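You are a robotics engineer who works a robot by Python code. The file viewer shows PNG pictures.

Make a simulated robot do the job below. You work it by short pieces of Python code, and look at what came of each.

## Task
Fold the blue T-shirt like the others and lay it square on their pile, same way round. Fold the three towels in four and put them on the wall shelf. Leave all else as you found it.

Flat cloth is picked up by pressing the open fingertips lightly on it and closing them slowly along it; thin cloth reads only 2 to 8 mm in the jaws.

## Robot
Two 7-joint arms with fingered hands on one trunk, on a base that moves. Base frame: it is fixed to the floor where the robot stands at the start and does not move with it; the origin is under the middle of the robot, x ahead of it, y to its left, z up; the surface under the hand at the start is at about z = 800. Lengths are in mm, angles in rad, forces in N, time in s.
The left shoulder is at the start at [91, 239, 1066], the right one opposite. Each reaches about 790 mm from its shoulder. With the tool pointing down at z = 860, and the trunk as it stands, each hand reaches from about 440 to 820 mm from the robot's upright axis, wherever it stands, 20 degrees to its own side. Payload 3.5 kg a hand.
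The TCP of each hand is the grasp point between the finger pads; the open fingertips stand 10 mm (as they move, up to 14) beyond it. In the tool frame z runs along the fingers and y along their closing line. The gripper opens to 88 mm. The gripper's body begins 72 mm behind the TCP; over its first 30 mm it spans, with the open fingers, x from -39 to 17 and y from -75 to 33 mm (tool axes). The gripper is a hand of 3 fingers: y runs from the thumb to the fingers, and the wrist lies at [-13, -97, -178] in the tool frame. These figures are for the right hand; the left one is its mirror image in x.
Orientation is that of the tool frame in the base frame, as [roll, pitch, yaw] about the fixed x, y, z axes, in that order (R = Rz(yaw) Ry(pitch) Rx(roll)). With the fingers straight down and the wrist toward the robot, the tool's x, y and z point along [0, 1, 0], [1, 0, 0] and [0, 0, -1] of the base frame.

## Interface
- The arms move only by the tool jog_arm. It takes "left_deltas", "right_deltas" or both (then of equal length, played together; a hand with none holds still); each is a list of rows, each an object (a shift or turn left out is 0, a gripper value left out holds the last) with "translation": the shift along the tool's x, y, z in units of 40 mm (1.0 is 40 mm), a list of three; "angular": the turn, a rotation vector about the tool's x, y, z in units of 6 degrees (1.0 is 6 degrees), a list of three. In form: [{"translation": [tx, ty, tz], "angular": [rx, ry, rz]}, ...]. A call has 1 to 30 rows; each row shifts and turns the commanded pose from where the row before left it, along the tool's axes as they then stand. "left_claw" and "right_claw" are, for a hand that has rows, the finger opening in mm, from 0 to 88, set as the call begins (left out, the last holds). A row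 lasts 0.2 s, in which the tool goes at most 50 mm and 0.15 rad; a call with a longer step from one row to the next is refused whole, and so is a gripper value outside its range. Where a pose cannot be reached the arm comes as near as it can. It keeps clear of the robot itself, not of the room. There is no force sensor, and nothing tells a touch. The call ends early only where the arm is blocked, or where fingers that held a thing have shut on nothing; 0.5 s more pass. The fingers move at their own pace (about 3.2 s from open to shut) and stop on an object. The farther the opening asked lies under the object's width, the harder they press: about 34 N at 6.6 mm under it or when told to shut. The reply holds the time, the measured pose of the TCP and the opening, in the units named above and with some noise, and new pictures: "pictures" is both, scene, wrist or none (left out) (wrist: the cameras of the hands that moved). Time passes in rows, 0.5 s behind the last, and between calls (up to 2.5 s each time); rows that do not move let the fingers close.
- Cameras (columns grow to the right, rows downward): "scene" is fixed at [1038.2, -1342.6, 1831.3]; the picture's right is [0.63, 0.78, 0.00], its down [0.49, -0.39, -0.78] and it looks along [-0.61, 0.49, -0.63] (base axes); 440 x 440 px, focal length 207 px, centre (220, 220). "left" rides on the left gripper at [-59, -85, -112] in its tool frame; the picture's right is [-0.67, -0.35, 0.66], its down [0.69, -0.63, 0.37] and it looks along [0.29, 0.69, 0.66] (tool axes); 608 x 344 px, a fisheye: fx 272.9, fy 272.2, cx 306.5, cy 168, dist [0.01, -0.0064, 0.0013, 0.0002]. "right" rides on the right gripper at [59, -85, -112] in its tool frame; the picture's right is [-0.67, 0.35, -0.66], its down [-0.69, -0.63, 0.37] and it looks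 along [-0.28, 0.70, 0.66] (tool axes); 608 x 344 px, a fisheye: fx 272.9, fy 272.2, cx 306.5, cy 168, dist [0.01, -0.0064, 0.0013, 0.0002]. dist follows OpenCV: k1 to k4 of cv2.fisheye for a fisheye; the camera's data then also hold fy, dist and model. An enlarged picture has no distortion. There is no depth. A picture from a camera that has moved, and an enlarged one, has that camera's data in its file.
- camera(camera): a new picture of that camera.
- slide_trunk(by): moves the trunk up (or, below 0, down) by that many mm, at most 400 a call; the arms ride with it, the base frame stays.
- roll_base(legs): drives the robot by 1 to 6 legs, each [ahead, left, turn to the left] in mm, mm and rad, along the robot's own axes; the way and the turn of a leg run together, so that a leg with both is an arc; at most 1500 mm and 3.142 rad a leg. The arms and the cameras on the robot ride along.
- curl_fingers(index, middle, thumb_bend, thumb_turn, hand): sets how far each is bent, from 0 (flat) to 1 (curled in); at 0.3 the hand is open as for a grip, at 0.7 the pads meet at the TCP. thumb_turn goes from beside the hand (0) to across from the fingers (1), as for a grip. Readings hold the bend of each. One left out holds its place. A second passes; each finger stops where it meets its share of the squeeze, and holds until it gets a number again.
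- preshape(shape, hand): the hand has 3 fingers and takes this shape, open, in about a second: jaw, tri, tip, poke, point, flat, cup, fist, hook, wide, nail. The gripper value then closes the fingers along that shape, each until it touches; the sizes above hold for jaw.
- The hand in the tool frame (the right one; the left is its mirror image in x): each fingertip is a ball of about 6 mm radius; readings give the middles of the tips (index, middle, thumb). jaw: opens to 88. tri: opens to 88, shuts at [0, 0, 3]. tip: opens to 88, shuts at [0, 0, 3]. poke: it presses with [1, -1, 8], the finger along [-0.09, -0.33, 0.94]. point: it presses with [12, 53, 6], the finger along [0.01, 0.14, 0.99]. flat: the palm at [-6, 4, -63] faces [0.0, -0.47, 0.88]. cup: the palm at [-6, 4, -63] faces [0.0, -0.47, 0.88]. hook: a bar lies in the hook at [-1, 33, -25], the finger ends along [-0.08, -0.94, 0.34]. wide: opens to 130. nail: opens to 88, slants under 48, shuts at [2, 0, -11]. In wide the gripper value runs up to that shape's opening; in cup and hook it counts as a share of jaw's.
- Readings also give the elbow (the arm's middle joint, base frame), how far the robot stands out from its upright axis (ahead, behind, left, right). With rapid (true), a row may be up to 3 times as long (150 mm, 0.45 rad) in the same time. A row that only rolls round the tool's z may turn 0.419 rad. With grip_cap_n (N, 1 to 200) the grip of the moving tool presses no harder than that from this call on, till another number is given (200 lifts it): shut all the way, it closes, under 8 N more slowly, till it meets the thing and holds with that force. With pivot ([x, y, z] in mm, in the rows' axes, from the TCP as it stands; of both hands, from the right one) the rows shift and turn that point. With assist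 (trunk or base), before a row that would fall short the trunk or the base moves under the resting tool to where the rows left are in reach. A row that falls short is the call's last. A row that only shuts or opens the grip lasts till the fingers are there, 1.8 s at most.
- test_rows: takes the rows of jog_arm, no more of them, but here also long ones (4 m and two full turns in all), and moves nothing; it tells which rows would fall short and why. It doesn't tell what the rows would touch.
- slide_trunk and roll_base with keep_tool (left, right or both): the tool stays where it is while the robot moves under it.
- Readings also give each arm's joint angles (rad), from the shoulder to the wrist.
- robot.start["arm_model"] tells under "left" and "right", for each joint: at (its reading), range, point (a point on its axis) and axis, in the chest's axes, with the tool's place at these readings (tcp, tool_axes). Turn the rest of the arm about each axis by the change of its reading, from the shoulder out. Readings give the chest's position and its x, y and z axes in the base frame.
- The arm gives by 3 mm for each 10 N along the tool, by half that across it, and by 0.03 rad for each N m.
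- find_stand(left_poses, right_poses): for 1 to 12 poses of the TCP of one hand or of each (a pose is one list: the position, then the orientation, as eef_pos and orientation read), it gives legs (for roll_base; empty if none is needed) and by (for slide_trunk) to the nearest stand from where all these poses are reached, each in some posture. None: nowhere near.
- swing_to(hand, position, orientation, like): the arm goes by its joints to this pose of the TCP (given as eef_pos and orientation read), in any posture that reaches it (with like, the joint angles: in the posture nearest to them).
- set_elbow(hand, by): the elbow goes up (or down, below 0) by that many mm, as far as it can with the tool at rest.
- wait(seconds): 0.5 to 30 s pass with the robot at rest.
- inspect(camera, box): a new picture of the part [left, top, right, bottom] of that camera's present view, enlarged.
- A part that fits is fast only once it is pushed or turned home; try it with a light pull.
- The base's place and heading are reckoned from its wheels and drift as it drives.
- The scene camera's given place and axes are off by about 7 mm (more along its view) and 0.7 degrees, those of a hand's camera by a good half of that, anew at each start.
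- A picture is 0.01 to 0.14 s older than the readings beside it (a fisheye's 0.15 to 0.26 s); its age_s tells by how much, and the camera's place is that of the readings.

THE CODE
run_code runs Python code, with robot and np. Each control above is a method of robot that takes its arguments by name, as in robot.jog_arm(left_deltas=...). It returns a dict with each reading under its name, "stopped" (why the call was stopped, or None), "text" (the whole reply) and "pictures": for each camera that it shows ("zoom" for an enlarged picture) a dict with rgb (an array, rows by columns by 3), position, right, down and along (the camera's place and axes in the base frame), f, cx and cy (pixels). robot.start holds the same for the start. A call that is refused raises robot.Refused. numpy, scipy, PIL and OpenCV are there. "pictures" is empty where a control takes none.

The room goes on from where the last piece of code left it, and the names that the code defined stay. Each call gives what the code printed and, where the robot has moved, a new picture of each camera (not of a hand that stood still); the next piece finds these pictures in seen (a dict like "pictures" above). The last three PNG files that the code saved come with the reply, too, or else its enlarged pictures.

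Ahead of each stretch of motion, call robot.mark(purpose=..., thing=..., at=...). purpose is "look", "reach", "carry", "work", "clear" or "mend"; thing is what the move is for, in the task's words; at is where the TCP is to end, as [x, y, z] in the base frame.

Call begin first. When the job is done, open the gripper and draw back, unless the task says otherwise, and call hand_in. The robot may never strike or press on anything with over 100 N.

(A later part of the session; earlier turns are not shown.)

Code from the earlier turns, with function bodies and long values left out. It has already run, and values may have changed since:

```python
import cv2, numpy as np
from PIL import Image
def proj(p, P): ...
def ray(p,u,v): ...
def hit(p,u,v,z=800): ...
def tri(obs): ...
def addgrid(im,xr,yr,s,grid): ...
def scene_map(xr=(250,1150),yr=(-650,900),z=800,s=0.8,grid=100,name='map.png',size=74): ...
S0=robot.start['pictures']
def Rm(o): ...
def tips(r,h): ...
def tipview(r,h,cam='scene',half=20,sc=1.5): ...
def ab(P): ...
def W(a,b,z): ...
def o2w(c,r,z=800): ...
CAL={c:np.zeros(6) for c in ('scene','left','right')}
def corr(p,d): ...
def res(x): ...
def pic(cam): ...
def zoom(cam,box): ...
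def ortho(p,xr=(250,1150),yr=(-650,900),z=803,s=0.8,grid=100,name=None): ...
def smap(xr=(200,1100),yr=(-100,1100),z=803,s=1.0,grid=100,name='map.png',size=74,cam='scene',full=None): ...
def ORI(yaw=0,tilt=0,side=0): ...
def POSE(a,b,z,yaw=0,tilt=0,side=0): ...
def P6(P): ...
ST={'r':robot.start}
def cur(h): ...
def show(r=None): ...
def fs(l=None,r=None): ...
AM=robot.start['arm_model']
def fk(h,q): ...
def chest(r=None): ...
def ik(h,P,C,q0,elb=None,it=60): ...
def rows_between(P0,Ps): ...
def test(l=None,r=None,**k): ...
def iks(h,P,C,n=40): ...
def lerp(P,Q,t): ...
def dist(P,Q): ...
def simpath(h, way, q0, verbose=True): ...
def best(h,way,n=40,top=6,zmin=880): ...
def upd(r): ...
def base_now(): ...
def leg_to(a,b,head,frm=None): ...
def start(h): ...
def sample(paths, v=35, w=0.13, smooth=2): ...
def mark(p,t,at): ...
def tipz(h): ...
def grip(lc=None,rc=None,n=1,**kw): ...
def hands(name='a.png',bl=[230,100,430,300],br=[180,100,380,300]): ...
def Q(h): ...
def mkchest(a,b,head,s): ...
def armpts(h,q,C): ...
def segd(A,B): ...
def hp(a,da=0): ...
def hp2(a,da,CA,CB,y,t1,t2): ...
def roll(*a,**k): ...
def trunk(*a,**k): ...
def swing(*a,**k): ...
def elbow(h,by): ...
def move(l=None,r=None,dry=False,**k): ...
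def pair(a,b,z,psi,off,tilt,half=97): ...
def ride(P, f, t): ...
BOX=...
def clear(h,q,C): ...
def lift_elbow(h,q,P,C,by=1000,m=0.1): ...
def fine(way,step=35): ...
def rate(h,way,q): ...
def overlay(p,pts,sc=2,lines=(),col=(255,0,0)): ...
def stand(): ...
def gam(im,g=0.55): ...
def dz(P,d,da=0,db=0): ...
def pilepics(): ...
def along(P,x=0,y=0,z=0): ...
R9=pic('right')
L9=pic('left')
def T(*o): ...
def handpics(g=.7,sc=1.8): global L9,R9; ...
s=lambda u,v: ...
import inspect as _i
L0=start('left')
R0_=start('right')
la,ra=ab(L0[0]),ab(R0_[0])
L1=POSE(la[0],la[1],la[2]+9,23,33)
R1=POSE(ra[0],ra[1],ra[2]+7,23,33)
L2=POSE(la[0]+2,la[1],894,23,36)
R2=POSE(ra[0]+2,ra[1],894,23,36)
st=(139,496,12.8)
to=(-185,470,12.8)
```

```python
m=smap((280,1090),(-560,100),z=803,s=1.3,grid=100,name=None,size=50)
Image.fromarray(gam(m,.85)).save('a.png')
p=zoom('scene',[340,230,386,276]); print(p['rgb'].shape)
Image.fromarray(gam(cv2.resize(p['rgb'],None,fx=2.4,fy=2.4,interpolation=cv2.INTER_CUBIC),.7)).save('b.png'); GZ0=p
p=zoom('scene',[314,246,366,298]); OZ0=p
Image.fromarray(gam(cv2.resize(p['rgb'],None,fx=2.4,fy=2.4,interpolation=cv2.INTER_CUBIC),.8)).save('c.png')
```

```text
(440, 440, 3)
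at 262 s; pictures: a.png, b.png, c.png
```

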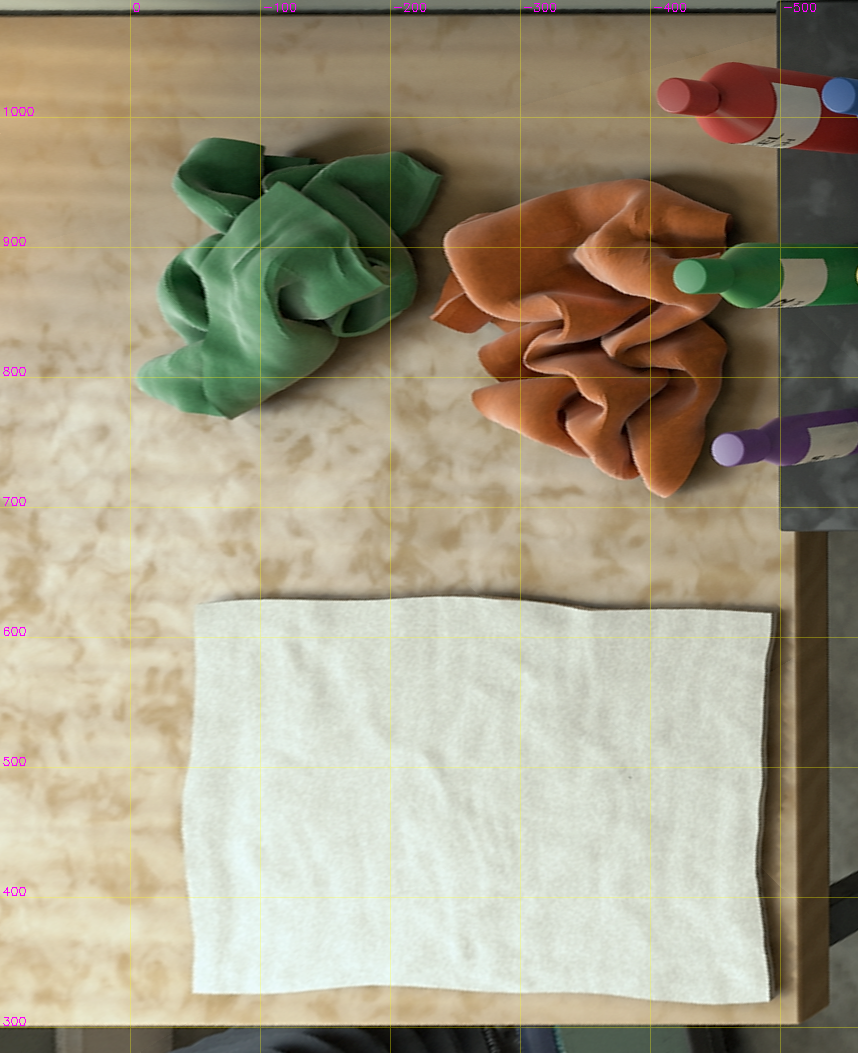

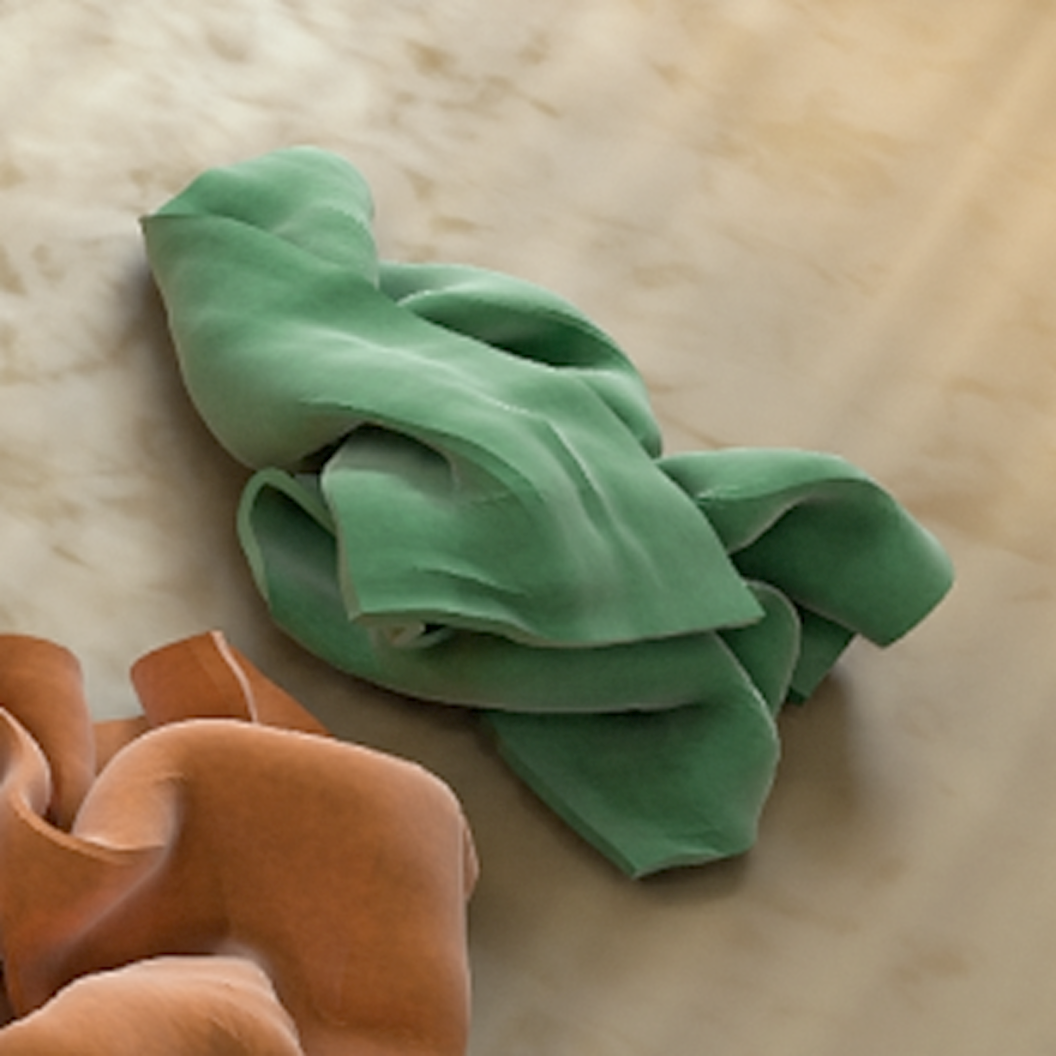

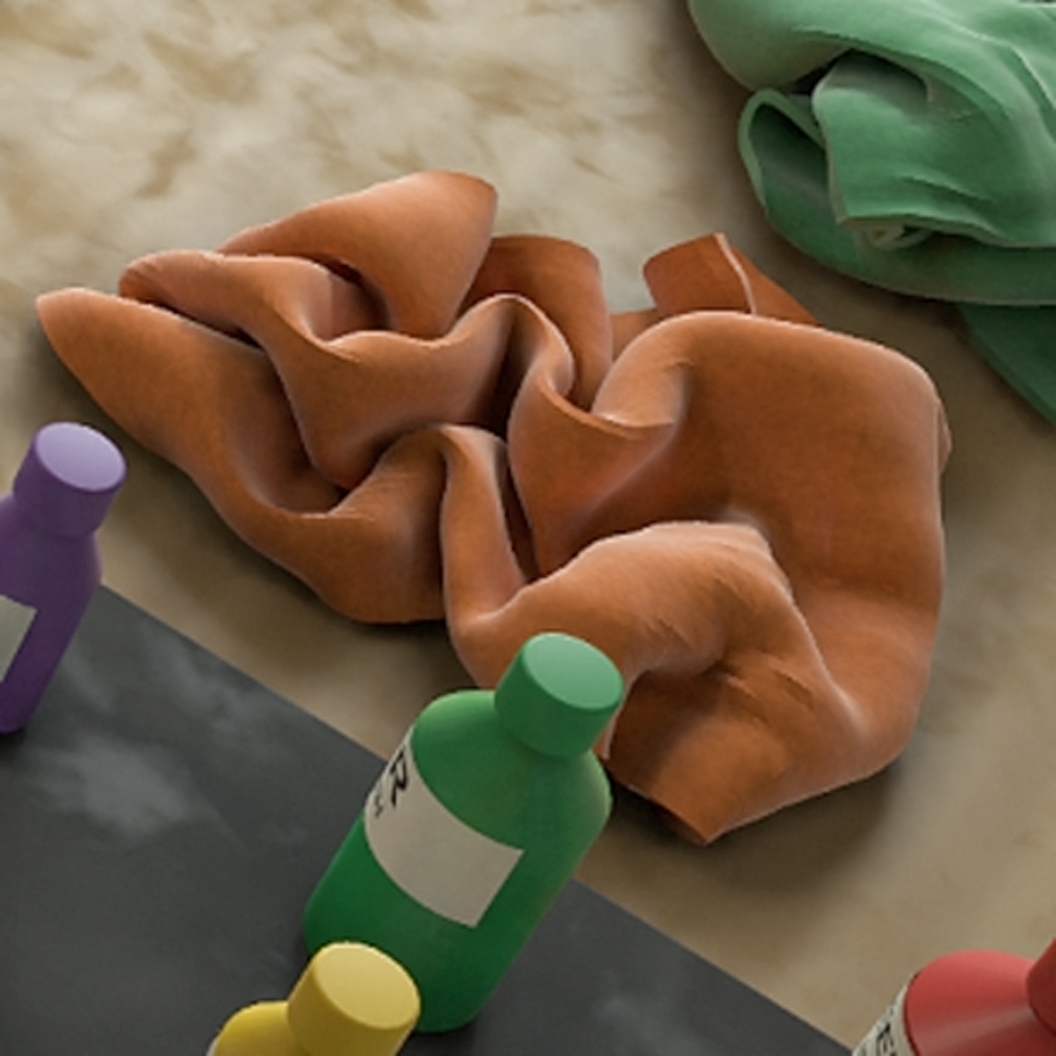

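```python
sc=corr(S0['scene'],CAL['scene'])
ims=[]
for c in [(620,-490),(322,-490),(326,-52),(626,-55)]:
    u,v=proj(sc,W(c[0],c[1],803)); 
    p=zoom('scene',[u-12,v-12,u+12,v+12]); ims.append(p['rgb'])
Image.fromarray(np.vstack([np.hstack(ims[:2]),np.hstack(ims[2:])])).save('a.png')
print(robot.start['text'][:3000] if 'text' in robot.start else '')
```

```text
clock: 0.0
left_eef_pos: [418.2, 288.9, 983.7]
left_orientation: [-3.142, 0.002, 1.571]
left_grip_width: 87.8
left_shape: jaw
left_bend: [0.3, 0.3, 0.3, 0.97]
left_fingertips: [[-4.8, 49.3, 2.2], [8.9, 49.7, 2.8], [0.1, -50.1, 1.1]]
left_joint angles: [0.593, 2.033, -0.105, 2.447, 1.803, -1.215, 1.45]
left_elbow: [122.0, 508.0, 1202.0]
right_eef_pos: [434.8, -90.4, 1047.3]
right_orientation: [-3.14, 0.0, 1.571]
right_grip_width: 87.6
right_shape: jaw
right_bend: [0.3, 0.3, 0.3, 0.97]
right_fingertips: [[5.4, 48.8, 2.4], [-9.0, 49.6, 3.0], [-0.5, -50.1, 0.9]]
right_joint angles: [2.114, 1.134, -1.236, 2.278, -2.311, 1.932, -2.142]
right_elbow: [325.0, -391.0, 1219.0]
trunk travel left (down, up): [-155.0, 299.0]
robot x, y, heading: [-0.4, 2.4, 0.001]
stands out: [500.0, 230.0, 580.0, 450.0]
chest position: [43.9, 0.8, 1073.1]
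chest axes: [[0.9716, -0.0002, -0.2366], [0.0, 1.0, -0.0007], [0.2366, 0.0007, 0.9716]]
at 262 s; pictures: a.png
```

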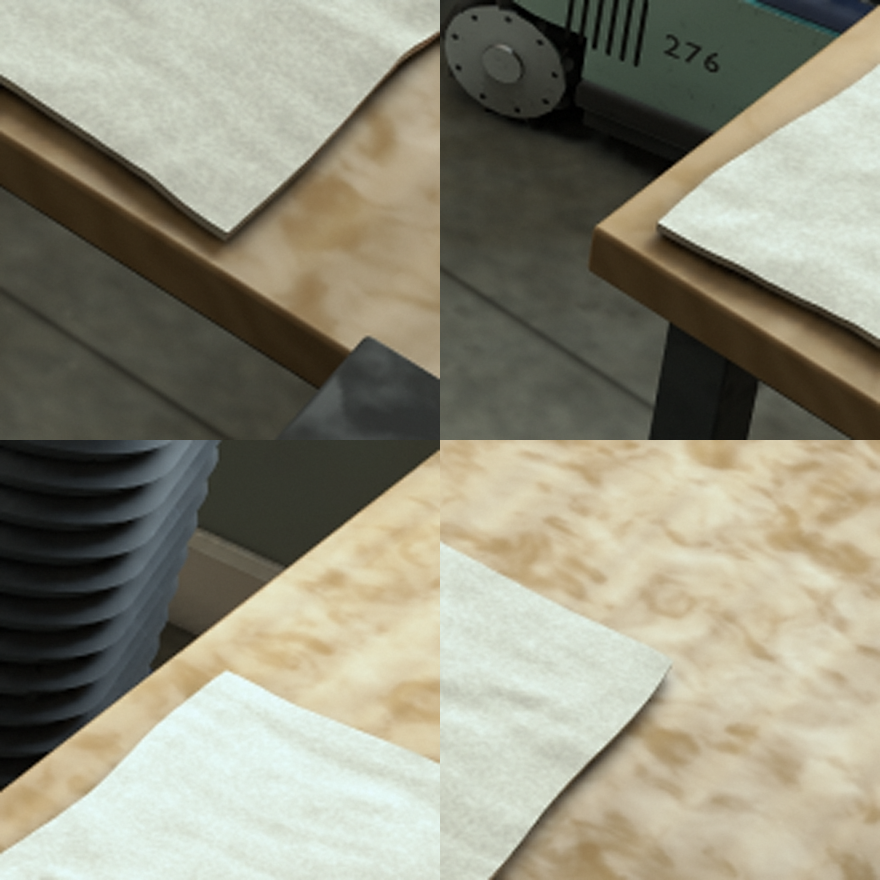

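```python
import linecache
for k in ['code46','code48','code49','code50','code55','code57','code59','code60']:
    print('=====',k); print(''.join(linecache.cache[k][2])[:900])
print(np.array(AM['right']['range']).round(2).tolist()); print(np.array(AM['left']['range']).round(2).tolist()); print(BOX)
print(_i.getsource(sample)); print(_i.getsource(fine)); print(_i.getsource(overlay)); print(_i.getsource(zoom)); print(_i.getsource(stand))
```

```text
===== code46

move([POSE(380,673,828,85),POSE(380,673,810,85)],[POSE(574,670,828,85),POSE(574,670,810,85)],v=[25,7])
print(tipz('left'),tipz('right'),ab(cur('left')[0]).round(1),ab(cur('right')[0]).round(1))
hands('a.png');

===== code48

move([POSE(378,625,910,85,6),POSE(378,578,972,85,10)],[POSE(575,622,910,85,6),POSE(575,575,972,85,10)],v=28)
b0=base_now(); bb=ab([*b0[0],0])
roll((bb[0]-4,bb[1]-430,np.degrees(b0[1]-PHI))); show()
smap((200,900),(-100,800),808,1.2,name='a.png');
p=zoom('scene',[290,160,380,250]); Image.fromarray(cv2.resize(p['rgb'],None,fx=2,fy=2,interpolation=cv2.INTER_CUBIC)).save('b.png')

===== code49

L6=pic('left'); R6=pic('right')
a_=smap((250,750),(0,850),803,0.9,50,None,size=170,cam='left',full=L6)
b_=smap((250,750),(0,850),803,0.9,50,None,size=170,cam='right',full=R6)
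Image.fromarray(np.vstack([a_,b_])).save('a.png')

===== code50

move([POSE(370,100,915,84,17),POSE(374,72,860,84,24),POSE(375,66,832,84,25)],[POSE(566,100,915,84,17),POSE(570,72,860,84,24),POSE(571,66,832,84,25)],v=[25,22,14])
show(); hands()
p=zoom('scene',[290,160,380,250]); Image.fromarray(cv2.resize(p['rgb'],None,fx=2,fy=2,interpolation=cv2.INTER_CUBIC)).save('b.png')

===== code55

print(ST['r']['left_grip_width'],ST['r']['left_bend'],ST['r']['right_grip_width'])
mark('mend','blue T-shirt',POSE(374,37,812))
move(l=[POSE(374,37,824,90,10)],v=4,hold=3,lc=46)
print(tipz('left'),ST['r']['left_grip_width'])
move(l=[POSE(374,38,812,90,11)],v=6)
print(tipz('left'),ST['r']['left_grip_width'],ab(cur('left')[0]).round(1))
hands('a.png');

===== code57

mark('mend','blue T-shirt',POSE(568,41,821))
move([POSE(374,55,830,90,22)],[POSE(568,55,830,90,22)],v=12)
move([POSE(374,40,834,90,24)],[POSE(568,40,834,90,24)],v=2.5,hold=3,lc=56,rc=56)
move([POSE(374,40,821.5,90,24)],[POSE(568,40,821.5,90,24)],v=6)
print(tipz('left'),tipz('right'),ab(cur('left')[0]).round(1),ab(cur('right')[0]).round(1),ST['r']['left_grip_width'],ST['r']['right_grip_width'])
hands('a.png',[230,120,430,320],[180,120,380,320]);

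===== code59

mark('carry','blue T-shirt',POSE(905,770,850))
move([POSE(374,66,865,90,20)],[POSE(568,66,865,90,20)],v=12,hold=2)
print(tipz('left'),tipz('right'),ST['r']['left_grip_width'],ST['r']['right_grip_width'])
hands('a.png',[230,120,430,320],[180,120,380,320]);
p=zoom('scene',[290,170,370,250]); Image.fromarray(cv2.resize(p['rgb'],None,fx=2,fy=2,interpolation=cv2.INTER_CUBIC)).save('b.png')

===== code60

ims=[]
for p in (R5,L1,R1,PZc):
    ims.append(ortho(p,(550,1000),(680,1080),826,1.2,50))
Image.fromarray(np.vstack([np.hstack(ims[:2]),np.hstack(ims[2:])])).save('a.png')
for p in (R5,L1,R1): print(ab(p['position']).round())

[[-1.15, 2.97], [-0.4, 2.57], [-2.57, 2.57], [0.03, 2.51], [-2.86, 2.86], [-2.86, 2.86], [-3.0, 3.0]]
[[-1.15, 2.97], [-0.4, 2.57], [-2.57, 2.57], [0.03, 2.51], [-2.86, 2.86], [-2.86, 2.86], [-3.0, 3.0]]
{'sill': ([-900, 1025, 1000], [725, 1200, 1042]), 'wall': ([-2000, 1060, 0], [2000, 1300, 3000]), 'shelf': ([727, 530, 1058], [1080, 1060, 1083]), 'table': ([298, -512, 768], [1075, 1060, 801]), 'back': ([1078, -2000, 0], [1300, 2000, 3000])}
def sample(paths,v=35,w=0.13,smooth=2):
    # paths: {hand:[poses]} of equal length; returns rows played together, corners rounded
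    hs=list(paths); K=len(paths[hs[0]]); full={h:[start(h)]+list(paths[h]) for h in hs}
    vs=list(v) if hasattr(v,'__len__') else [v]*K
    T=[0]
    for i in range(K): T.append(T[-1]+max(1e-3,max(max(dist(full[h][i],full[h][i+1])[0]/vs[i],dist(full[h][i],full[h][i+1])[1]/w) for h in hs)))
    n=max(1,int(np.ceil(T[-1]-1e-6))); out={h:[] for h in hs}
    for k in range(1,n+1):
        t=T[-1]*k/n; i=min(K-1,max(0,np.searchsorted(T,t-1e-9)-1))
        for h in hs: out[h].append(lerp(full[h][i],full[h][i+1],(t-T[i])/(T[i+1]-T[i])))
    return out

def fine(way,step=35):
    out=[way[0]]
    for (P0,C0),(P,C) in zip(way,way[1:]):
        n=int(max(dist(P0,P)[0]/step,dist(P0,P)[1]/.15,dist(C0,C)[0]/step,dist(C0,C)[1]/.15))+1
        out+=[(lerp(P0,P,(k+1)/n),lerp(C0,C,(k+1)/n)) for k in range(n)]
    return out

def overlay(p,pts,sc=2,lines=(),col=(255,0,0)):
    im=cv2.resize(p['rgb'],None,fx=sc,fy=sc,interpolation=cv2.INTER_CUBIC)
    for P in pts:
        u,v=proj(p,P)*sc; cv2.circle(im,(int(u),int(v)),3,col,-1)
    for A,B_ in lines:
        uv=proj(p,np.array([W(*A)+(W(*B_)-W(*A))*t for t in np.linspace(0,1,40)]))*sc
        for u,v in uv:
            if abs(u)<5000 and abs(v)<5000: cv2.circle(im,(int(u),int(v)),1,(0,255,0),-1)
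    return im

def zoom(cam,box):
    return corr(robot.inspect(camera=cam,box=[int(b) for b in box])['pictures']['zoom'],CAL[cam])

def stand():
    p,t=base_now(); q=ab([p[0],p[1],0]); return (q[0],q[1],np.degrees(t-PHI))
at 262 s; pictures: none, as the robot has not moved
```

```python
def fold1(h,b,a0=606,a1=350):
    return [POSE(a0,b,880,0,8),POSE(a0,b,811,0,-5),POSE(a0-40,b,865,0,8),POSE((a0+a1)/2,b,893,0,22),POSE(a1+50,b,870,0,32),POSE(a1,b,826,0,38)]
for ba in (-130,-100,-70):
  for s_ in (0,50,100):
    C=mkchest(ba,-272,0,s_); C0=chest()
    out=[]
    for h,b in (('left',-82),('right',-464)):
        w=[(P,C) for P in fold1(h,b)]
        q0=[0.9,0.9,-0.7,1.6,1.2,-1.5,1.2]
        q,e,ea,el=ik(h,w[0][0],C,q0,it=150)
        out.append((h,rate(h,w,q)[:3]))
        if h=='left':
            q,e,ea,el=ik(h,w[0][0],C,Q('left'),it=150); out.append(('L+',rate(h,w,q)[:3]))
    print(ba,s_,out)
```

```text
-130 0 [('left', (np.float64(0.1), 0.1, (98, 'table'))), ('L+', (np.float64(105.7), 0.03, (124, 'table'))), ('right', (np.float64(0.1), 0.1, (98, 'table')))]
-130 50 [('left', (np.float64(0.7), 0.16, (98, 'table'))), ('L+', (np.float64(117.6), 0.03, (124, 'table'))), ('right', (np.float64(0.6), 0.18, (98, 'table')))]
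-130 100 [('left', (np.float64(62.2), 0.28, (98, 'table'))), ('L+', (np.float64(122.0), 0.03, (128, 'table'))), ('right', (np.float64(61.9), 0.28, (98, 'table')))]
-100 0 [('left', (np.float64(0.6), 0.03, (98, 'table'))), ('L+', (np.float64(97.2), 0.03, (124, 'table'))), ('right', (np.float64(0.6), 0.03, (98, 'table')))]
-100 50 [('left', (np.float64(0.1), 0.22, (98, 'table'))), ('L+', (np.float64(114.6), 0.03, (124, 'table'))), ('right', (np.float64(0.1), 0.22, (98, 'table')))]
-100 100 [('left', (np.float64(251.6), 0.03, (-65, 'table'))), ('L+', (np.float64(127.7), 0.03, (125, 'table'))), ('right', (np.float64(251.9), 0.03, (-65, 'table')))]
-70 0 [('left', (np.float64(16.9), 0.03, (84, 'table'))), ('L+', (np.float64(88.3), 0.03, (120, 'table'))), ('right', (np.float64(17.2), 0.03, (84, 'table')))]
-70 50 [('left', (np.float64(0.0), 0.13, (98, 'table'))), ('L+', (np.float64(105.2), 0.03, (124, 'table'))), ('right', (np.float64(0.0), 0.13, (98, 'table')))]
-70 100 [('left', (np.float64(0.2), 0.34, (98, 'table'))), ('L+', (np.float64(126.8), 0.03, (124, 'table'))), ('right', (np.float64(0.2), 0.34, (98, 'table')))]
at 262 s; pictures: none, as the robot has not moved
```

```python
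def fold2(a,b0,b1,yaw):
    sg=np.sign(b1-b0)
    return [POSE(a,b0,880,yaw,5),POSE(a,b0,812,yaw,-5),POSE(a,b0+sg*60,885,yaw,8),POSE(a,(b0+b1)/2,925,yaw,20),POSE(a,b1-sg*60,890,yaw,30),POSE(a,b1,835,yaw,35),POSE(a,b1+sg*20,812,yaw,24)]
for st_ in [(-80,-272,0,90),(-80,-272,0,50),(-80,-350,0,80),(-60,-272,-20,80),(-40,-272,-30,80)]:
    C=mkchest(*st_); print(st_)
    C1=mkchest(-80,-272,0,90); q=ik('left',fold1('left',-82)[0],C1,[0.9,0.9,-0.7,1.6,1.2,-1.5,1.2],it=150)[0]
    q=rate('left',[(P,C1) for P in fold1('left',-82)],q)[3]
    w=[(fold1('left',-82)[-1],C1),(POSE(370,-120,900,-10,25),C1)]+[(P,C) for P in fold2(400,-472,-75,-90)]
    s=simpath('left',w,q,True)
    print(rate('left',w,q)[:3])
```

```text
(-80, -272, 0, 90)
  left [350. -82. 826.] q [ 0.18  0.81 -0.86  2.16 -0.41 -1.24  1.81] elb [  8. 169. 944.] margin 0.35 err 0.0
  left [ 370. -120.  900.] q [ 0.45  0.87 -0.75  2.33  0.35 -1.42  1.5 ] elb [ 84. 175. 977.] margin 0.18 err 0.1
  left [ 400. -472.  880.] q [ 1.43  0.07 -1.22  0.92  1.93 -0.97 -0.39] elb [ 262. -119. 1089.] margin 0.22 err 0.3
  left [ 400. -472.  812.] q [ 1.43 -0.18 -1.25  0.49  1.95 -1.05 -0.54] elb [ 228. -185. 1077.] margin 0.22 err 0.6
  left [ 400. -412.  885.] q [ 1.34  0.31 -1.22  1.21  1.91 -0.93 -0.37] elb [ 270.  -44. 1080.] margin 0.40 err 0.1
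  left [ 400. -274.  925.] q [ 1.09  0.74 -0.99  1.58  2.15 -0.96 -0.62] elb [ 229.   99. 1064.] margin 0.71 err 0.0
  left [ 400. -135.  890.] q [ 0.77  0.9  -0.73  1.47  2.57 -1.22 -1.07] elb [ 157.  165. 1029.] margin 0.29 err 0.0
  left [400. -75. 835.] q [ 0.67  0.85 -0.67  1.19  2.77 -1.47 -1.29] elb [ 142.  159. 1004.] margin 0.09 err 0.0
  left [400. -55. 812.] q [ 0.7   0.9  -0.74  1.22  2.61 -1.39 -1.24] elb [ 144.  167. 1017.] margin 0.17 err 0.0
(np.float64(0.6), 0.11, (52, 'table'))
(-80, -272, 0, 50)
  left [350. -82. 826.] q [ 0.18  0.81 -0.86  2.16 -0.41 -1.24  1.81] elb [  8. 169. 944.] margin 0.35 err 0.0
  left [ 370. -120.  900.] q [ 0.45  0.87 -0.75  2.33  0.35 -1.42  1.5 ] elb [ 84. 175. 977.] margin 0.18 err 0.1
  left [ 400. -472.  880.] q [ 1.49  0.15 -1.14  1.11  1.83 -1.06 -0.18] elb [ 286. -102. 1055.] margin 0.21 err 0.2
  left [ 400. -472.  812.] q [ 1.49 -0.01 -1.23  0.85  1.82 -1.11 -0.24] elb [ 268. -147. 1042.] margin 0.39 err 0.1
  left [ 400. -412.  885.] q [ 1.4   0.37 -1.13  1.37  1.83 -1.03 -0.18] elb [ 290.  -31. 1045.] margin 0.51 err 0.1
  left [ 400. -274.  925.] q [ 1.14  0.79 -0.89  1.71  2.09 -1.03 -0.44] elb [ 244.  109. 1028.] margin 0.77 err 0.0
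  left [ 400. -135.  890.] q [ 0.78  0.97 -0.62  1.63  2.53 -1.22 -0.92] elb [163. 180. 994.] margin 0.34 err 0.0
  left [400. -75. 835.] q [ 0.65  0.94 -0.54  1.4   2.72 -1.43 -1.15] elb [139. 181. 969.] margin 0.14 err 0.0
  left [400. -55. 812.] q [ 0.68  0.99 -0.61  1.43  2.57 -1.38 -1.1 ] elb [142. 189. 984.] margin 0.21 err 0.0
(np.float64(0.6), 0.16, (52, 'table'))
(-80, -350, 0, 80)
  left [350. -82. 826.] q [ 0.18  0.81 -0.86  2.16 -0.41 -1.24  1.81] elb [  8. 169. 944.] margin 0.35 err 0.0
  left [ 370. -120.  900.] q [ 0.45  0.87 -0.75  2.33  0.35 -1.42  1.5 ] elb [ 84. 175. 977.] margin 0.18 err 0.1
  left [ 400. -472.  880.] q [ 1.4   0.37 -1.27  1.29  1.92 -0.94 -0.3 ] elb [ 280. -108. 1086.] margin 0.21 err 0.1
  left [ 400. -472.  812.] q [ 1.39  0.22 -1.38  1.08  1.88 -0.99 -0.31] elb [ 273. -151. 1070.] margin 0.62 err 0.0
  left [ 400. -412.  885.] q [ 1.31  0.57 -1.23  1.47  1.97 -0.92 -0.38] elb [ 270.  -44. 1082.] margin 0.72 err 0.0
  left [ 400. -274.  925.] q [ 1.04  0.95 -0.95  1.66  2.35 -1.02 -0.76] elb [ 204.   76. 1073.] margin 0.52 err 0.0
  left [ 400. -135.  890.] q [ 0.75  1.06 -0.73  1.41  2.8  -1.37 -1.17] elb [ 142.  119. 1047.] margin 0.06 err 0.0
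  left [400. -75. 835.] q [ 0.63  0.87 -0.46  1.05  2.83 -1.78 -1.19] elb [134.  92. 995.] margin 0.03 err 0.3
  left [400. -55. 812.] q [ 0.64  0.91 -0.5   1.08  2.66 -1.71 -1.19] elb [ 134.   99. 1004.] margin 0.11 err 0.0
(np.float64(0.6), 0.03, (52, 'table'))
(-60, -272, -20, 80)
  left [350. -82. 826.] q [ 0.18  0.81 -0.86  2.16 -0.41 -1.24  1.81] elb [  8. 169. 944.] margin 0.35 err 0.0
  left [ 370. -120.  900.] q [ 0.45  0.87 -0.75  2.33  0.35 -1.42  1.5 ] elb [ 84. 175. 977.] margin 0.18 err 0.1
  left [ 400. -472.  880.] q [ 1.25  0.64 -1.18  1.6   1.55 -0.92  0.18] elb [ 372.  -77. 1073.] margin 0.19 err 0.0
  left [ 400. -472.  812.] q [ 1.25  0.5  -1.28  1.4   1.55 -0.99  0.16] elb [ 363. -114. 1056.] margin 0.90 err 0.0
  left [ 400. -412.  885.] q [ 1.15  0.84 -1.14  1.79  1.55 -0.84  0.12] elb [ 366.   -9. 1075.] margin 0.72 err 0.0
  left [ 400. -274.  925.] q [ 0.78  1.32 -0.87  2.06  2.04 -0.61 -0.53] elb [ 295.  136. 1106.] margin 0.45 err 0.1
  left [ 400. -135.  890.] q [ 0.07  1.38 -0.32  1.88  2.8  -0.9  -1.35] elb [ 196.  202. 1088.] margin 0.07 err 0.1
  left [400. -75. 835.] q [-0.06  1.13 -0.13  1.6   2.83 -1.28 -1.39] elb [ 156.  193. 1021.] margin 0.03 err 0.1
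  left [400. -55. 812.] q [-0.06  1.21 -0.19  1.63  2.68 -1.19 -1.35] elb [ 163.  200. 1042.] margin 0.11 err 0.0
(np.float64(0.6), 0.03, (52, 'table'))
(-40, -272, -30, 80)
  left [350. -82. 826.] q [ 0.18  0.81 -0.86  2.16 -0.41 -1.24  1.81] elb [  8. 169. 944.] margin 0.35 err 0.0
  left [ 370. -120.  900.] q [ 0.45  0.87 -0.75  2.33  0.35 -1.42  1.5 ] elb [ 84. 175. 977.] margin 0.18 err 0.1
  left [ 400. -472.  880.] q [ 1.1   0.87 -1.1   1.86  1.37 -0.95  0.42] elb [ 421.  -73. 1067.] margin 0.17 err 0.0
  left [ 400. -472.  812.] q [ 1.11  0.74 -1.21  1.68  1.38 -1.03  0.41] elb [ 415. -108. 1048.] margin 0.70 err 0.0
  left [ 400. -412.  885.] q [ 0.98  1.07 -1.05  2.04  1.36 -0.83  0.35] elb [ 410.   -6. 1079.] margin 0.47 err 0.0
  left [ 400. -274.  925.] q [ 0.53  1.65 -0.8   2.27  2.14 -0.3  -0.72] elb [ 332.  130. 1172.] margin 0.24 err 0.2
  left [ 400. -135.  890.] q [-0.55  1.33  0.18  2.01  2.83 -0.87 -1.46] elb [ 204.  200. 1108.] margin 0.03 err 0.5
  left [400. -75. 835.] q [-0.49  1.03  0.21  1.73  2.83 -1.29 -1.44] elb [ 159.  187. 1033.] margin 0.03 err 0.0
  left [400. -55. 812.] q [-0.53  1.11  0.19  1.75  2.67 -1.18 -1.41] elb [ 167.  194. 1054.] margin 0.11 err 0.0
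(np.float64(0.6), 0.03, (52, 'table'))
at 262 s; pictures: none, as the robot has not moved
```

```python
mark('reach','white towel',POSE(600,-82,811))
trunk(162); show()
for h in ('left','right'): print(h,clear(h,Q(h),chest()))
assert min(ab(cur(h)[0])[2] for h in ('left','right'))>980 and max(ab(cur(h)[0])[0] for h in ('left','right'))<640
roll((-184,100,5),(-80,-280,0)); show(); handpics()
```

```text
left tcp [ 576.9  939.8 1130. ] zdir [ 0.6   0.25 -0.76] ydir [0.69 0.3  0.65] w 32.9 elbow [ 109.  827. 1222.] q [1.81, 0.62, -1.99, 0.5, -2.26, 0.37, -1.9]
right tcp [ 558.5  731.6 1207.8] zdir [ 0.67  0.27 -0.69] ydir [0.62 0.29 0.73] w 32.5 elbow [ 179.  438. 1220.] q [1.88, 0.06, -1.01, 0.35, 0.48, -0.66, 1.19]
base [-184.  467.] 13.3 chest [-169.  473. 1164.] bow 7.3 trunk [-241.0, 213.0] t 264.1 stopped None
left (111.41876284173043, 'wall')
right (319.2505645373338, 'shelf')
left tcp [ 763.5   36.1 1133.1] zdir [ 0.65  0.12 -0.75] ydir [0.74 0.16 0.66] w 32.9 elbow [ 283.   22. 1224.] q [1.81, 0.63, -1.99, 0.5, -2.26, 0.37, -1.89]
right tcp [ 700.8 -163.5 1210.5] zdir [ 0.72  0.12 -0.69] ydir [0.67 0.16 0.73] w 32.5 elbow [ 273. -379. 1220.] q [1.88, 0.08, -1.0, 0.39, 0.48, -0.68, 1.21]
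base [ -73. -266.] 1.3 chest [ -63. -265. 1164.] bow 7.2 trunk [-241.0, 214.0] t 268.7 stopped None
at 269 s; pictures: scene, right, left, c.png
```

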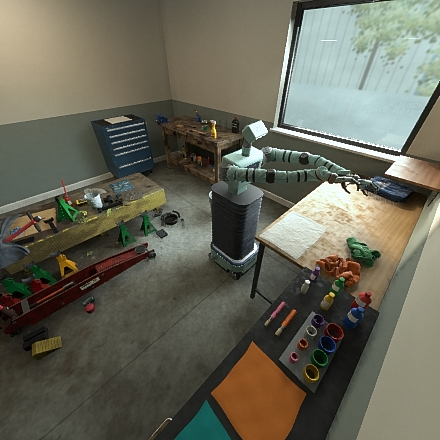

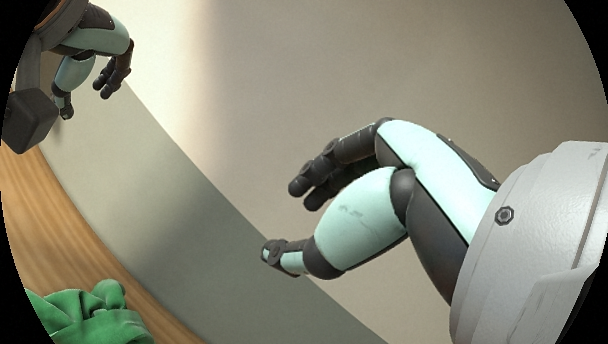

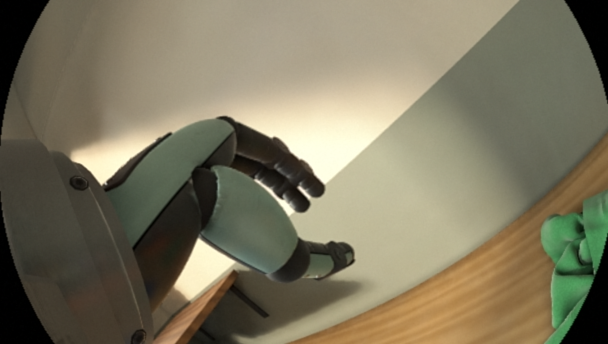

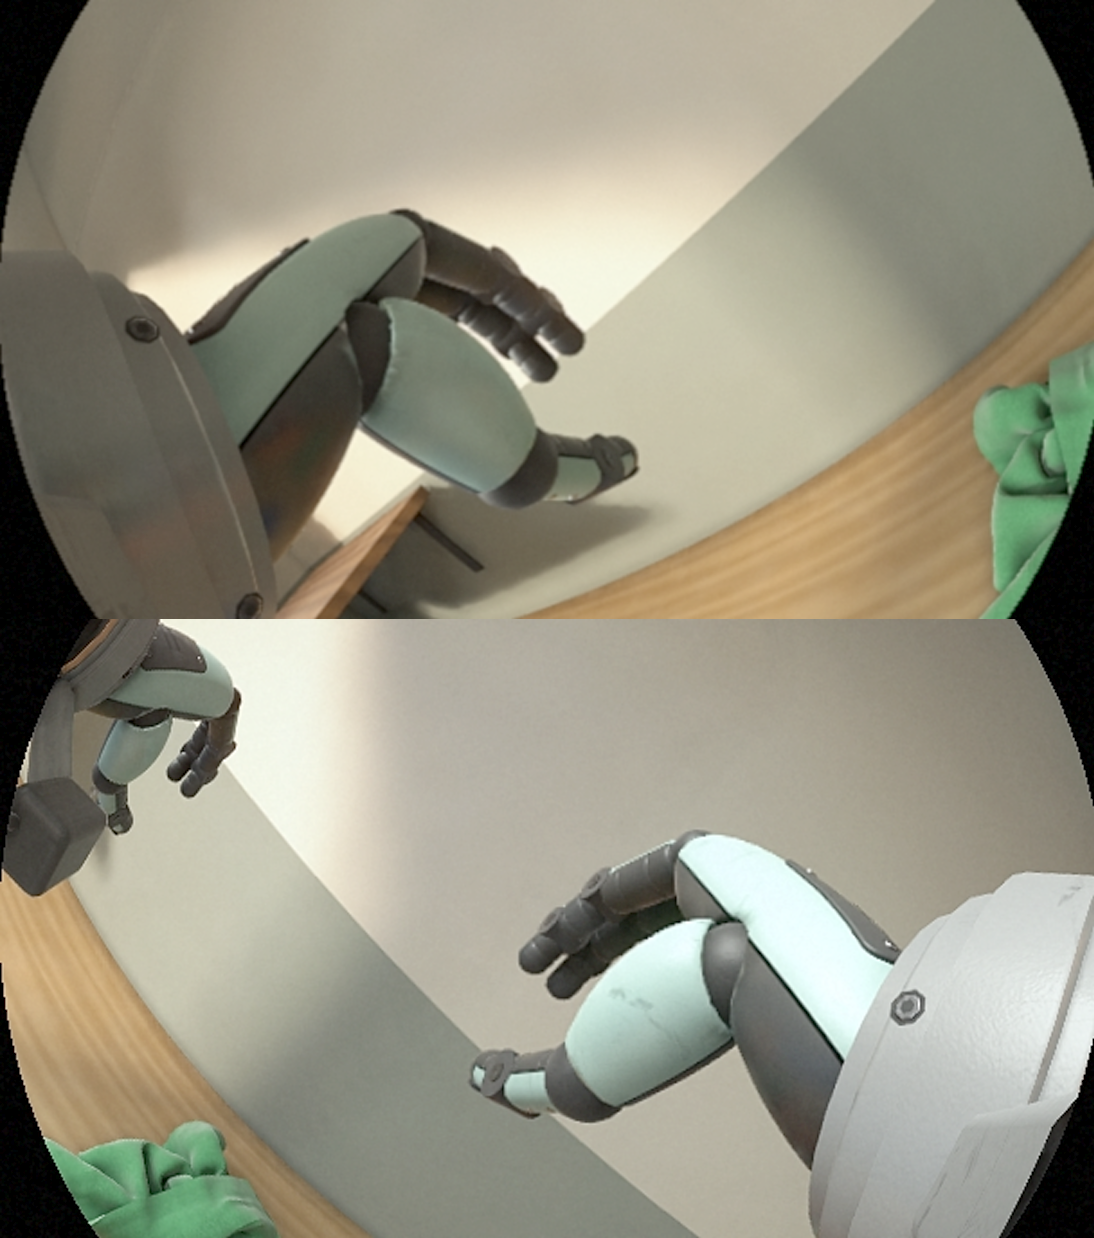

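```python
PRl=POSE(585,-82,900,0,0); PRr=POSE(580,-464,900,0,0); C=chest()
print(rate('right',[(cur('right'),C),(PRr,C)]+[(P,C) for P in fold1('right',-464)],Q('right')))
ql=ik('left',PRl,C,[0.9,0.9,-0.7,1.6,1.2,-1.5,1.2],it=150); print(ql)
print(rate('left',[(PRl,C)]+[(P,C) for P in fold1('left',-82)],ql[0]))
move(r=[PRr],v=40,rc=44)
swing('left',PRl,like=ql[0]); show(); handpics()
```

```text
(np.float64(0.6), 0.2, (98, 'table'), array([ 0.27693983,  0.95377056, -1.01422132,  2.21784541, -0.36207766,
       -1.39794237,  2.02183467]))
(array([ 1.12075721,  0.6216592 , -0.76337146,  1.24484858,  1.07590198,
       -1.40646307,  1.09978681]), np.float64(0.013321000691766794), np.float64(2.8700054487734118e-05), array([ 244.97331683,   81.96205408, 1054.23477299]))
(np.float64(0.1), 0.3, (98, 'table'), array([ 0.24175436,  0.83227573, -0.93754919,  2.19023546, -0.38103764,
       -1.31560841,  1.85309359]))
left tcp [584.8 -82.  899.9] zdir [-0. -0. -1.] ydir [ 1. -0. -0.] w 32.9 elbow [ 241.   82. 1052.] q [1.1, 0.62, -0.73, 1.27, 1.08, -1.43, 1.1]
right tcp [ 578.1 -468.8  898.3] zdir [-0.  0. -1.] ydir [ 1. -0. -0.] w 43.4 elbow [ 244. -651. 1076.] q [1.12, 0.8, -0.89, 1.38, 1.16, -1.35, 1.19]
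base [ -73. -266.] 1.3 chest [ -63. -269. 1164.] bow 7.3 trunk [-241.0, 214.0] t 275.4 stopped None
at 275 s; pictures: scene, right, left, c.png
```

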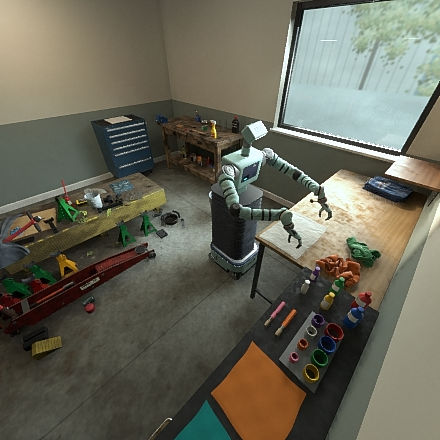

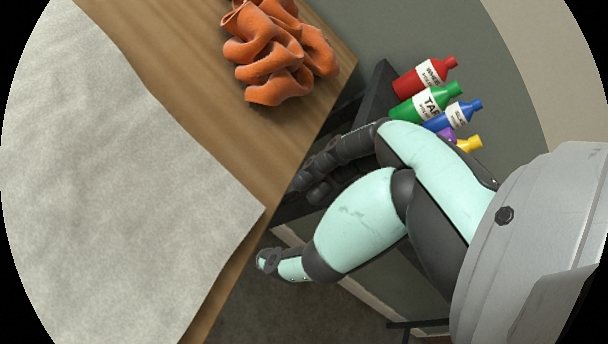

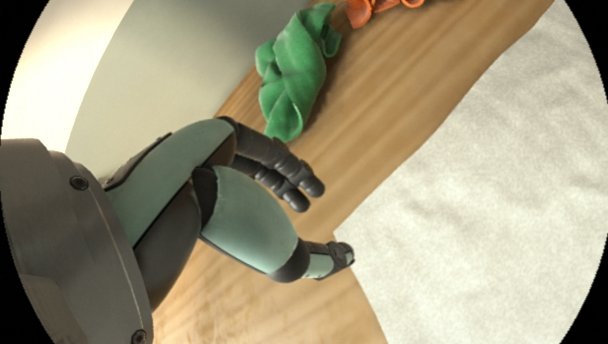

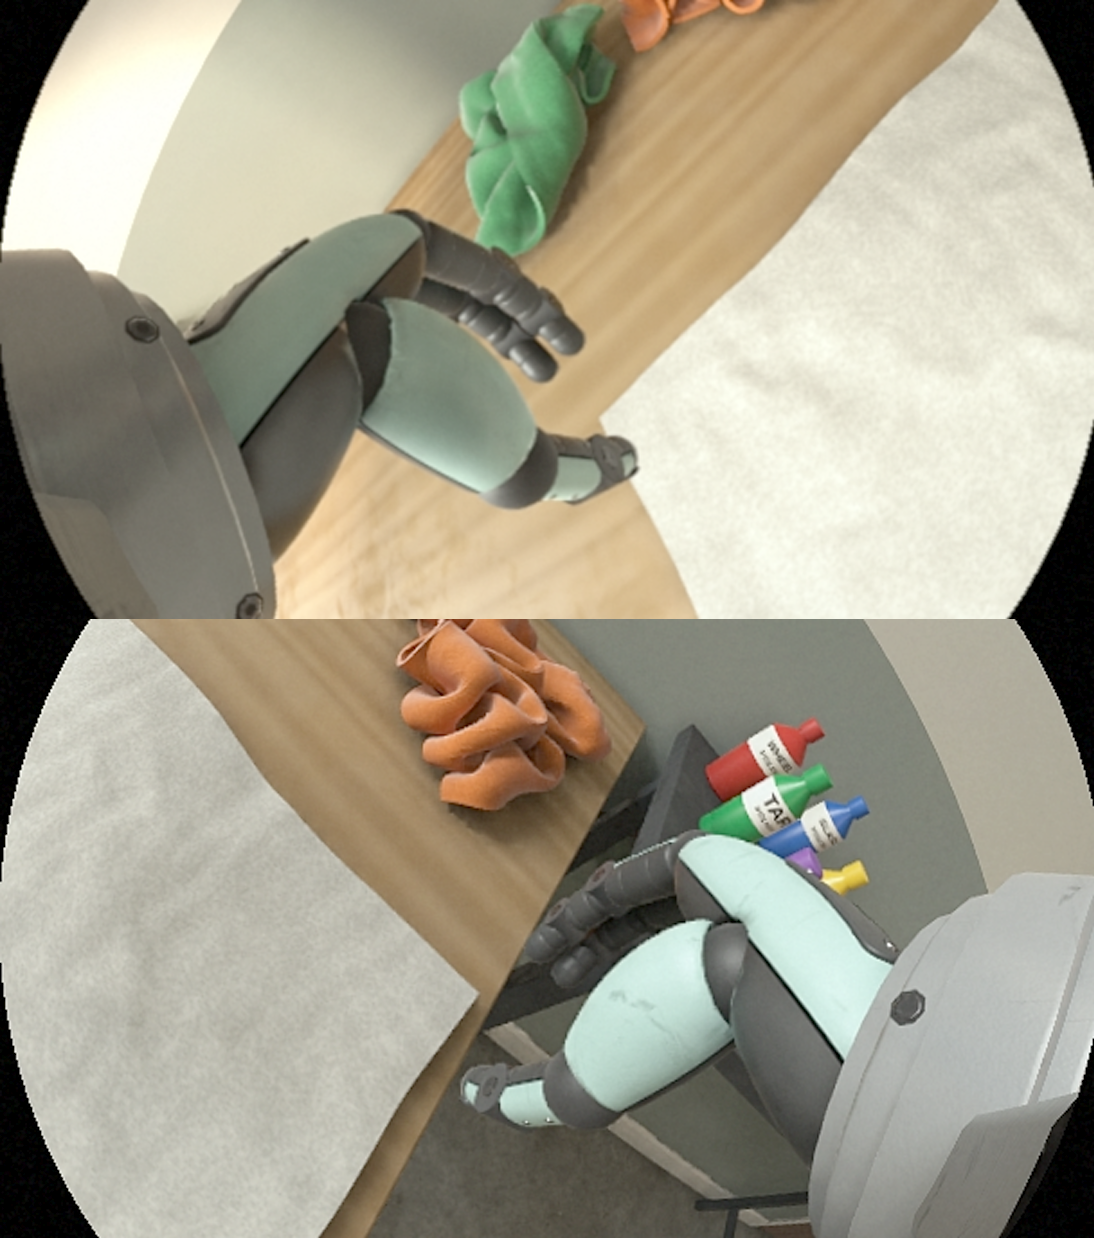

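```python
print(ab(hit(L9,601/1.8,420/1.8,806)).round(1), ab(hit(R9,478/1.8,(996-619)/1.8,806)).round(1))
print('table end',ab(hit(R9,430/1.8,(1130-619)/1.8,802)).round(1),ab(hit(R9,600/1.8,(812-619)/1.8,802)).round(1), ab(hit(R9,643/1.8,(728-619)/1.8,802)).round(1))
print('edge',[ab(hit(L9,u/1.8,v/1.8,806)).round().tolist() for u,v in [(690,330),(780,240),(660,540)]],[ab(hit(R9,u/1.8,(v-619)/1.8,806)).round().tolist() for u,v in [(380,890),(275,790),(395,1115)]])
GL1=zoom('left',[220,0,370,150]); OR1=zoom('right',[205,0,355,150])
Image.fromarray(gam(cv2.resize(GL1['rgb'],None,fx=1.5,fy=1.5,interpolation=cv2.INTER_CUBIC),.9)).save('a.png')
Image.fromarray(gam(cv2.resize(OR1['rgb'],None,fx=1.5,fy=1.5,interpolation=cv2.INTER_CUBIC),.9)).save('b.png')
```

```text
[629.4 -42.6 806. ] [ 629.3 -483.6  806. ]
table end [ 557.  -498.5  802. ] [ 849.9 -491.5  802. ] [1065.4 -483.4  802. ]
edge [[634.0, -109.0, 806.0], [635.0, -172.0, 806.0], [557.0, -41.0, 806.0]] [[636.0, -410.0, 806.0], [633.0, -335.0, 806.0], [552.0, -479.0, 806.0]]
at 275 s; pictures: a.png, b.png
```

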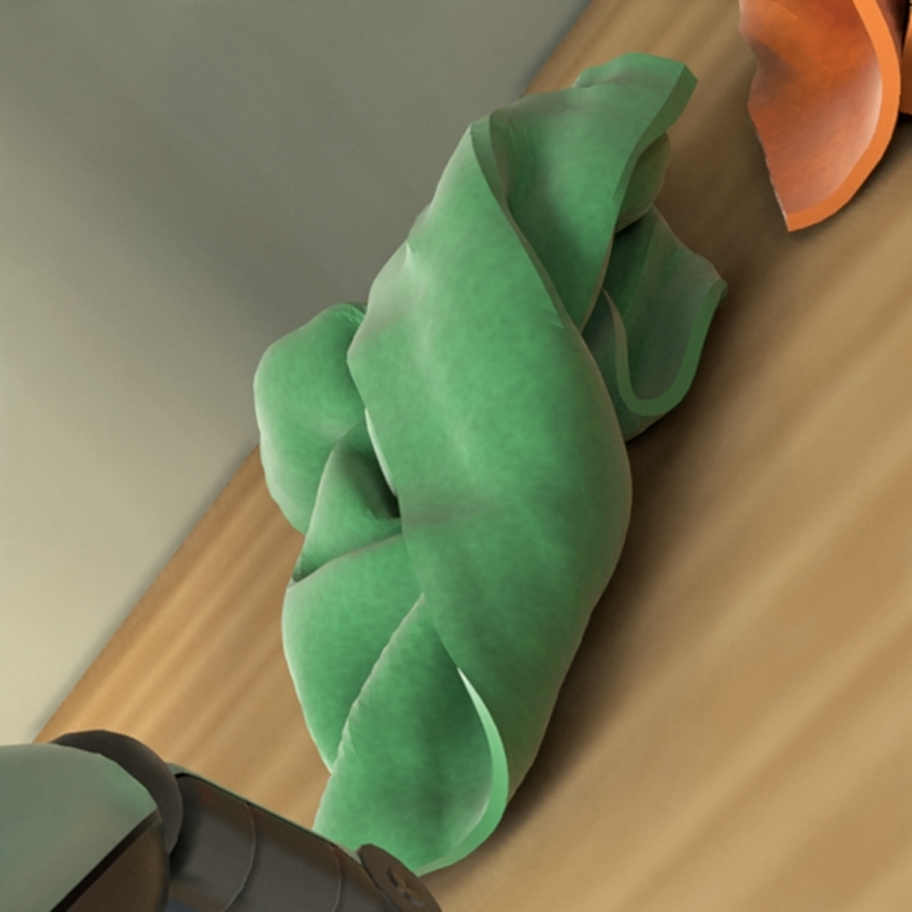

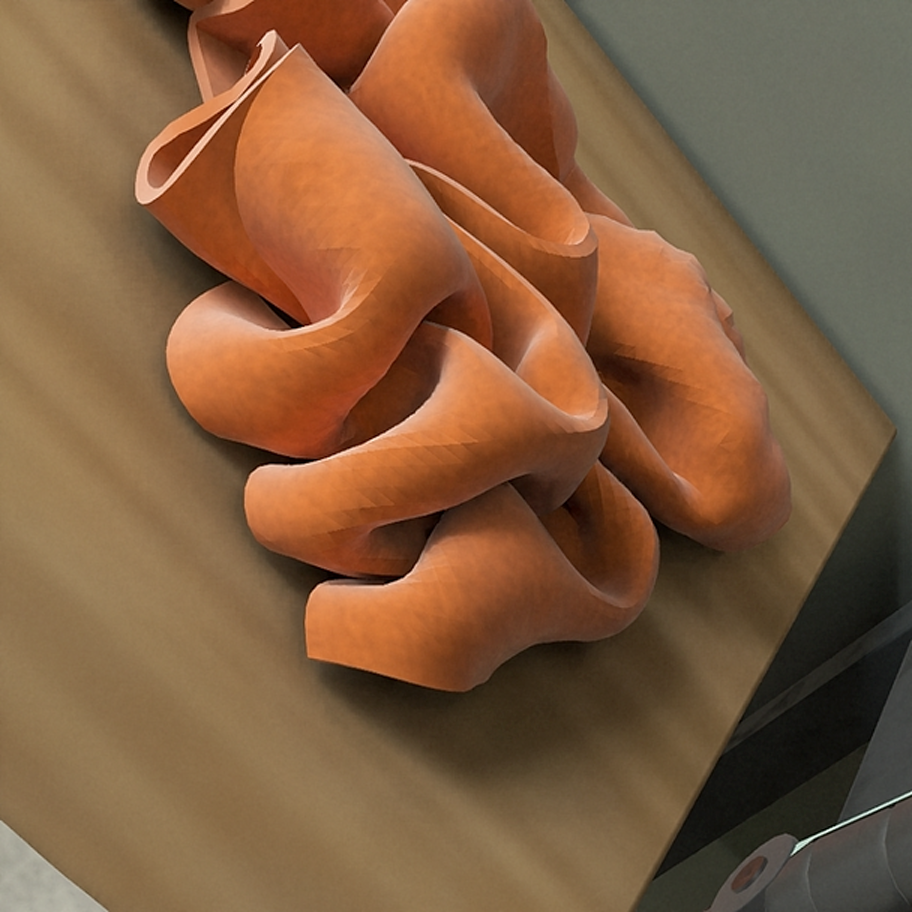

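```python
print(ST['r']['right_fingertips'])
mark('reach','white towel',POSE(609,-457,811))
move([POSE(609,-70,835,0,-3),POSE(609,-70,816,0,-3)],[POSE(609,-457,835,0,-3),POSE(609,-457,816,0,-3)],v=[25,10],lc=44)
print(tipz('left'),tipz('right'),ab(cur('left')[0]).round(1),ab(cur('right')[0]).round(1),ST['r']['left_grip_width'],ST['r']['right_grip_width'])
hands('a.png');
```

```text
[[4.7, 26.9, 3.0], [-9.6, 28.2, 3.3], [-0.5, -28.8, 2.0]]
[[637.0, -73.9, 811.3], [638.1, -60.9, 811.2], [580.3, -69.8, 813.9]] [[635.0, -455.0, 810.2], [636.3, -469.3, 809.8], [579.4, -460.2, 814.3]] [609.8 -69.8 816. ] [ 608.3 -459.7  814.7] 43.4 43.4
at 277 s; pictures: scene, right, left, a.png
```

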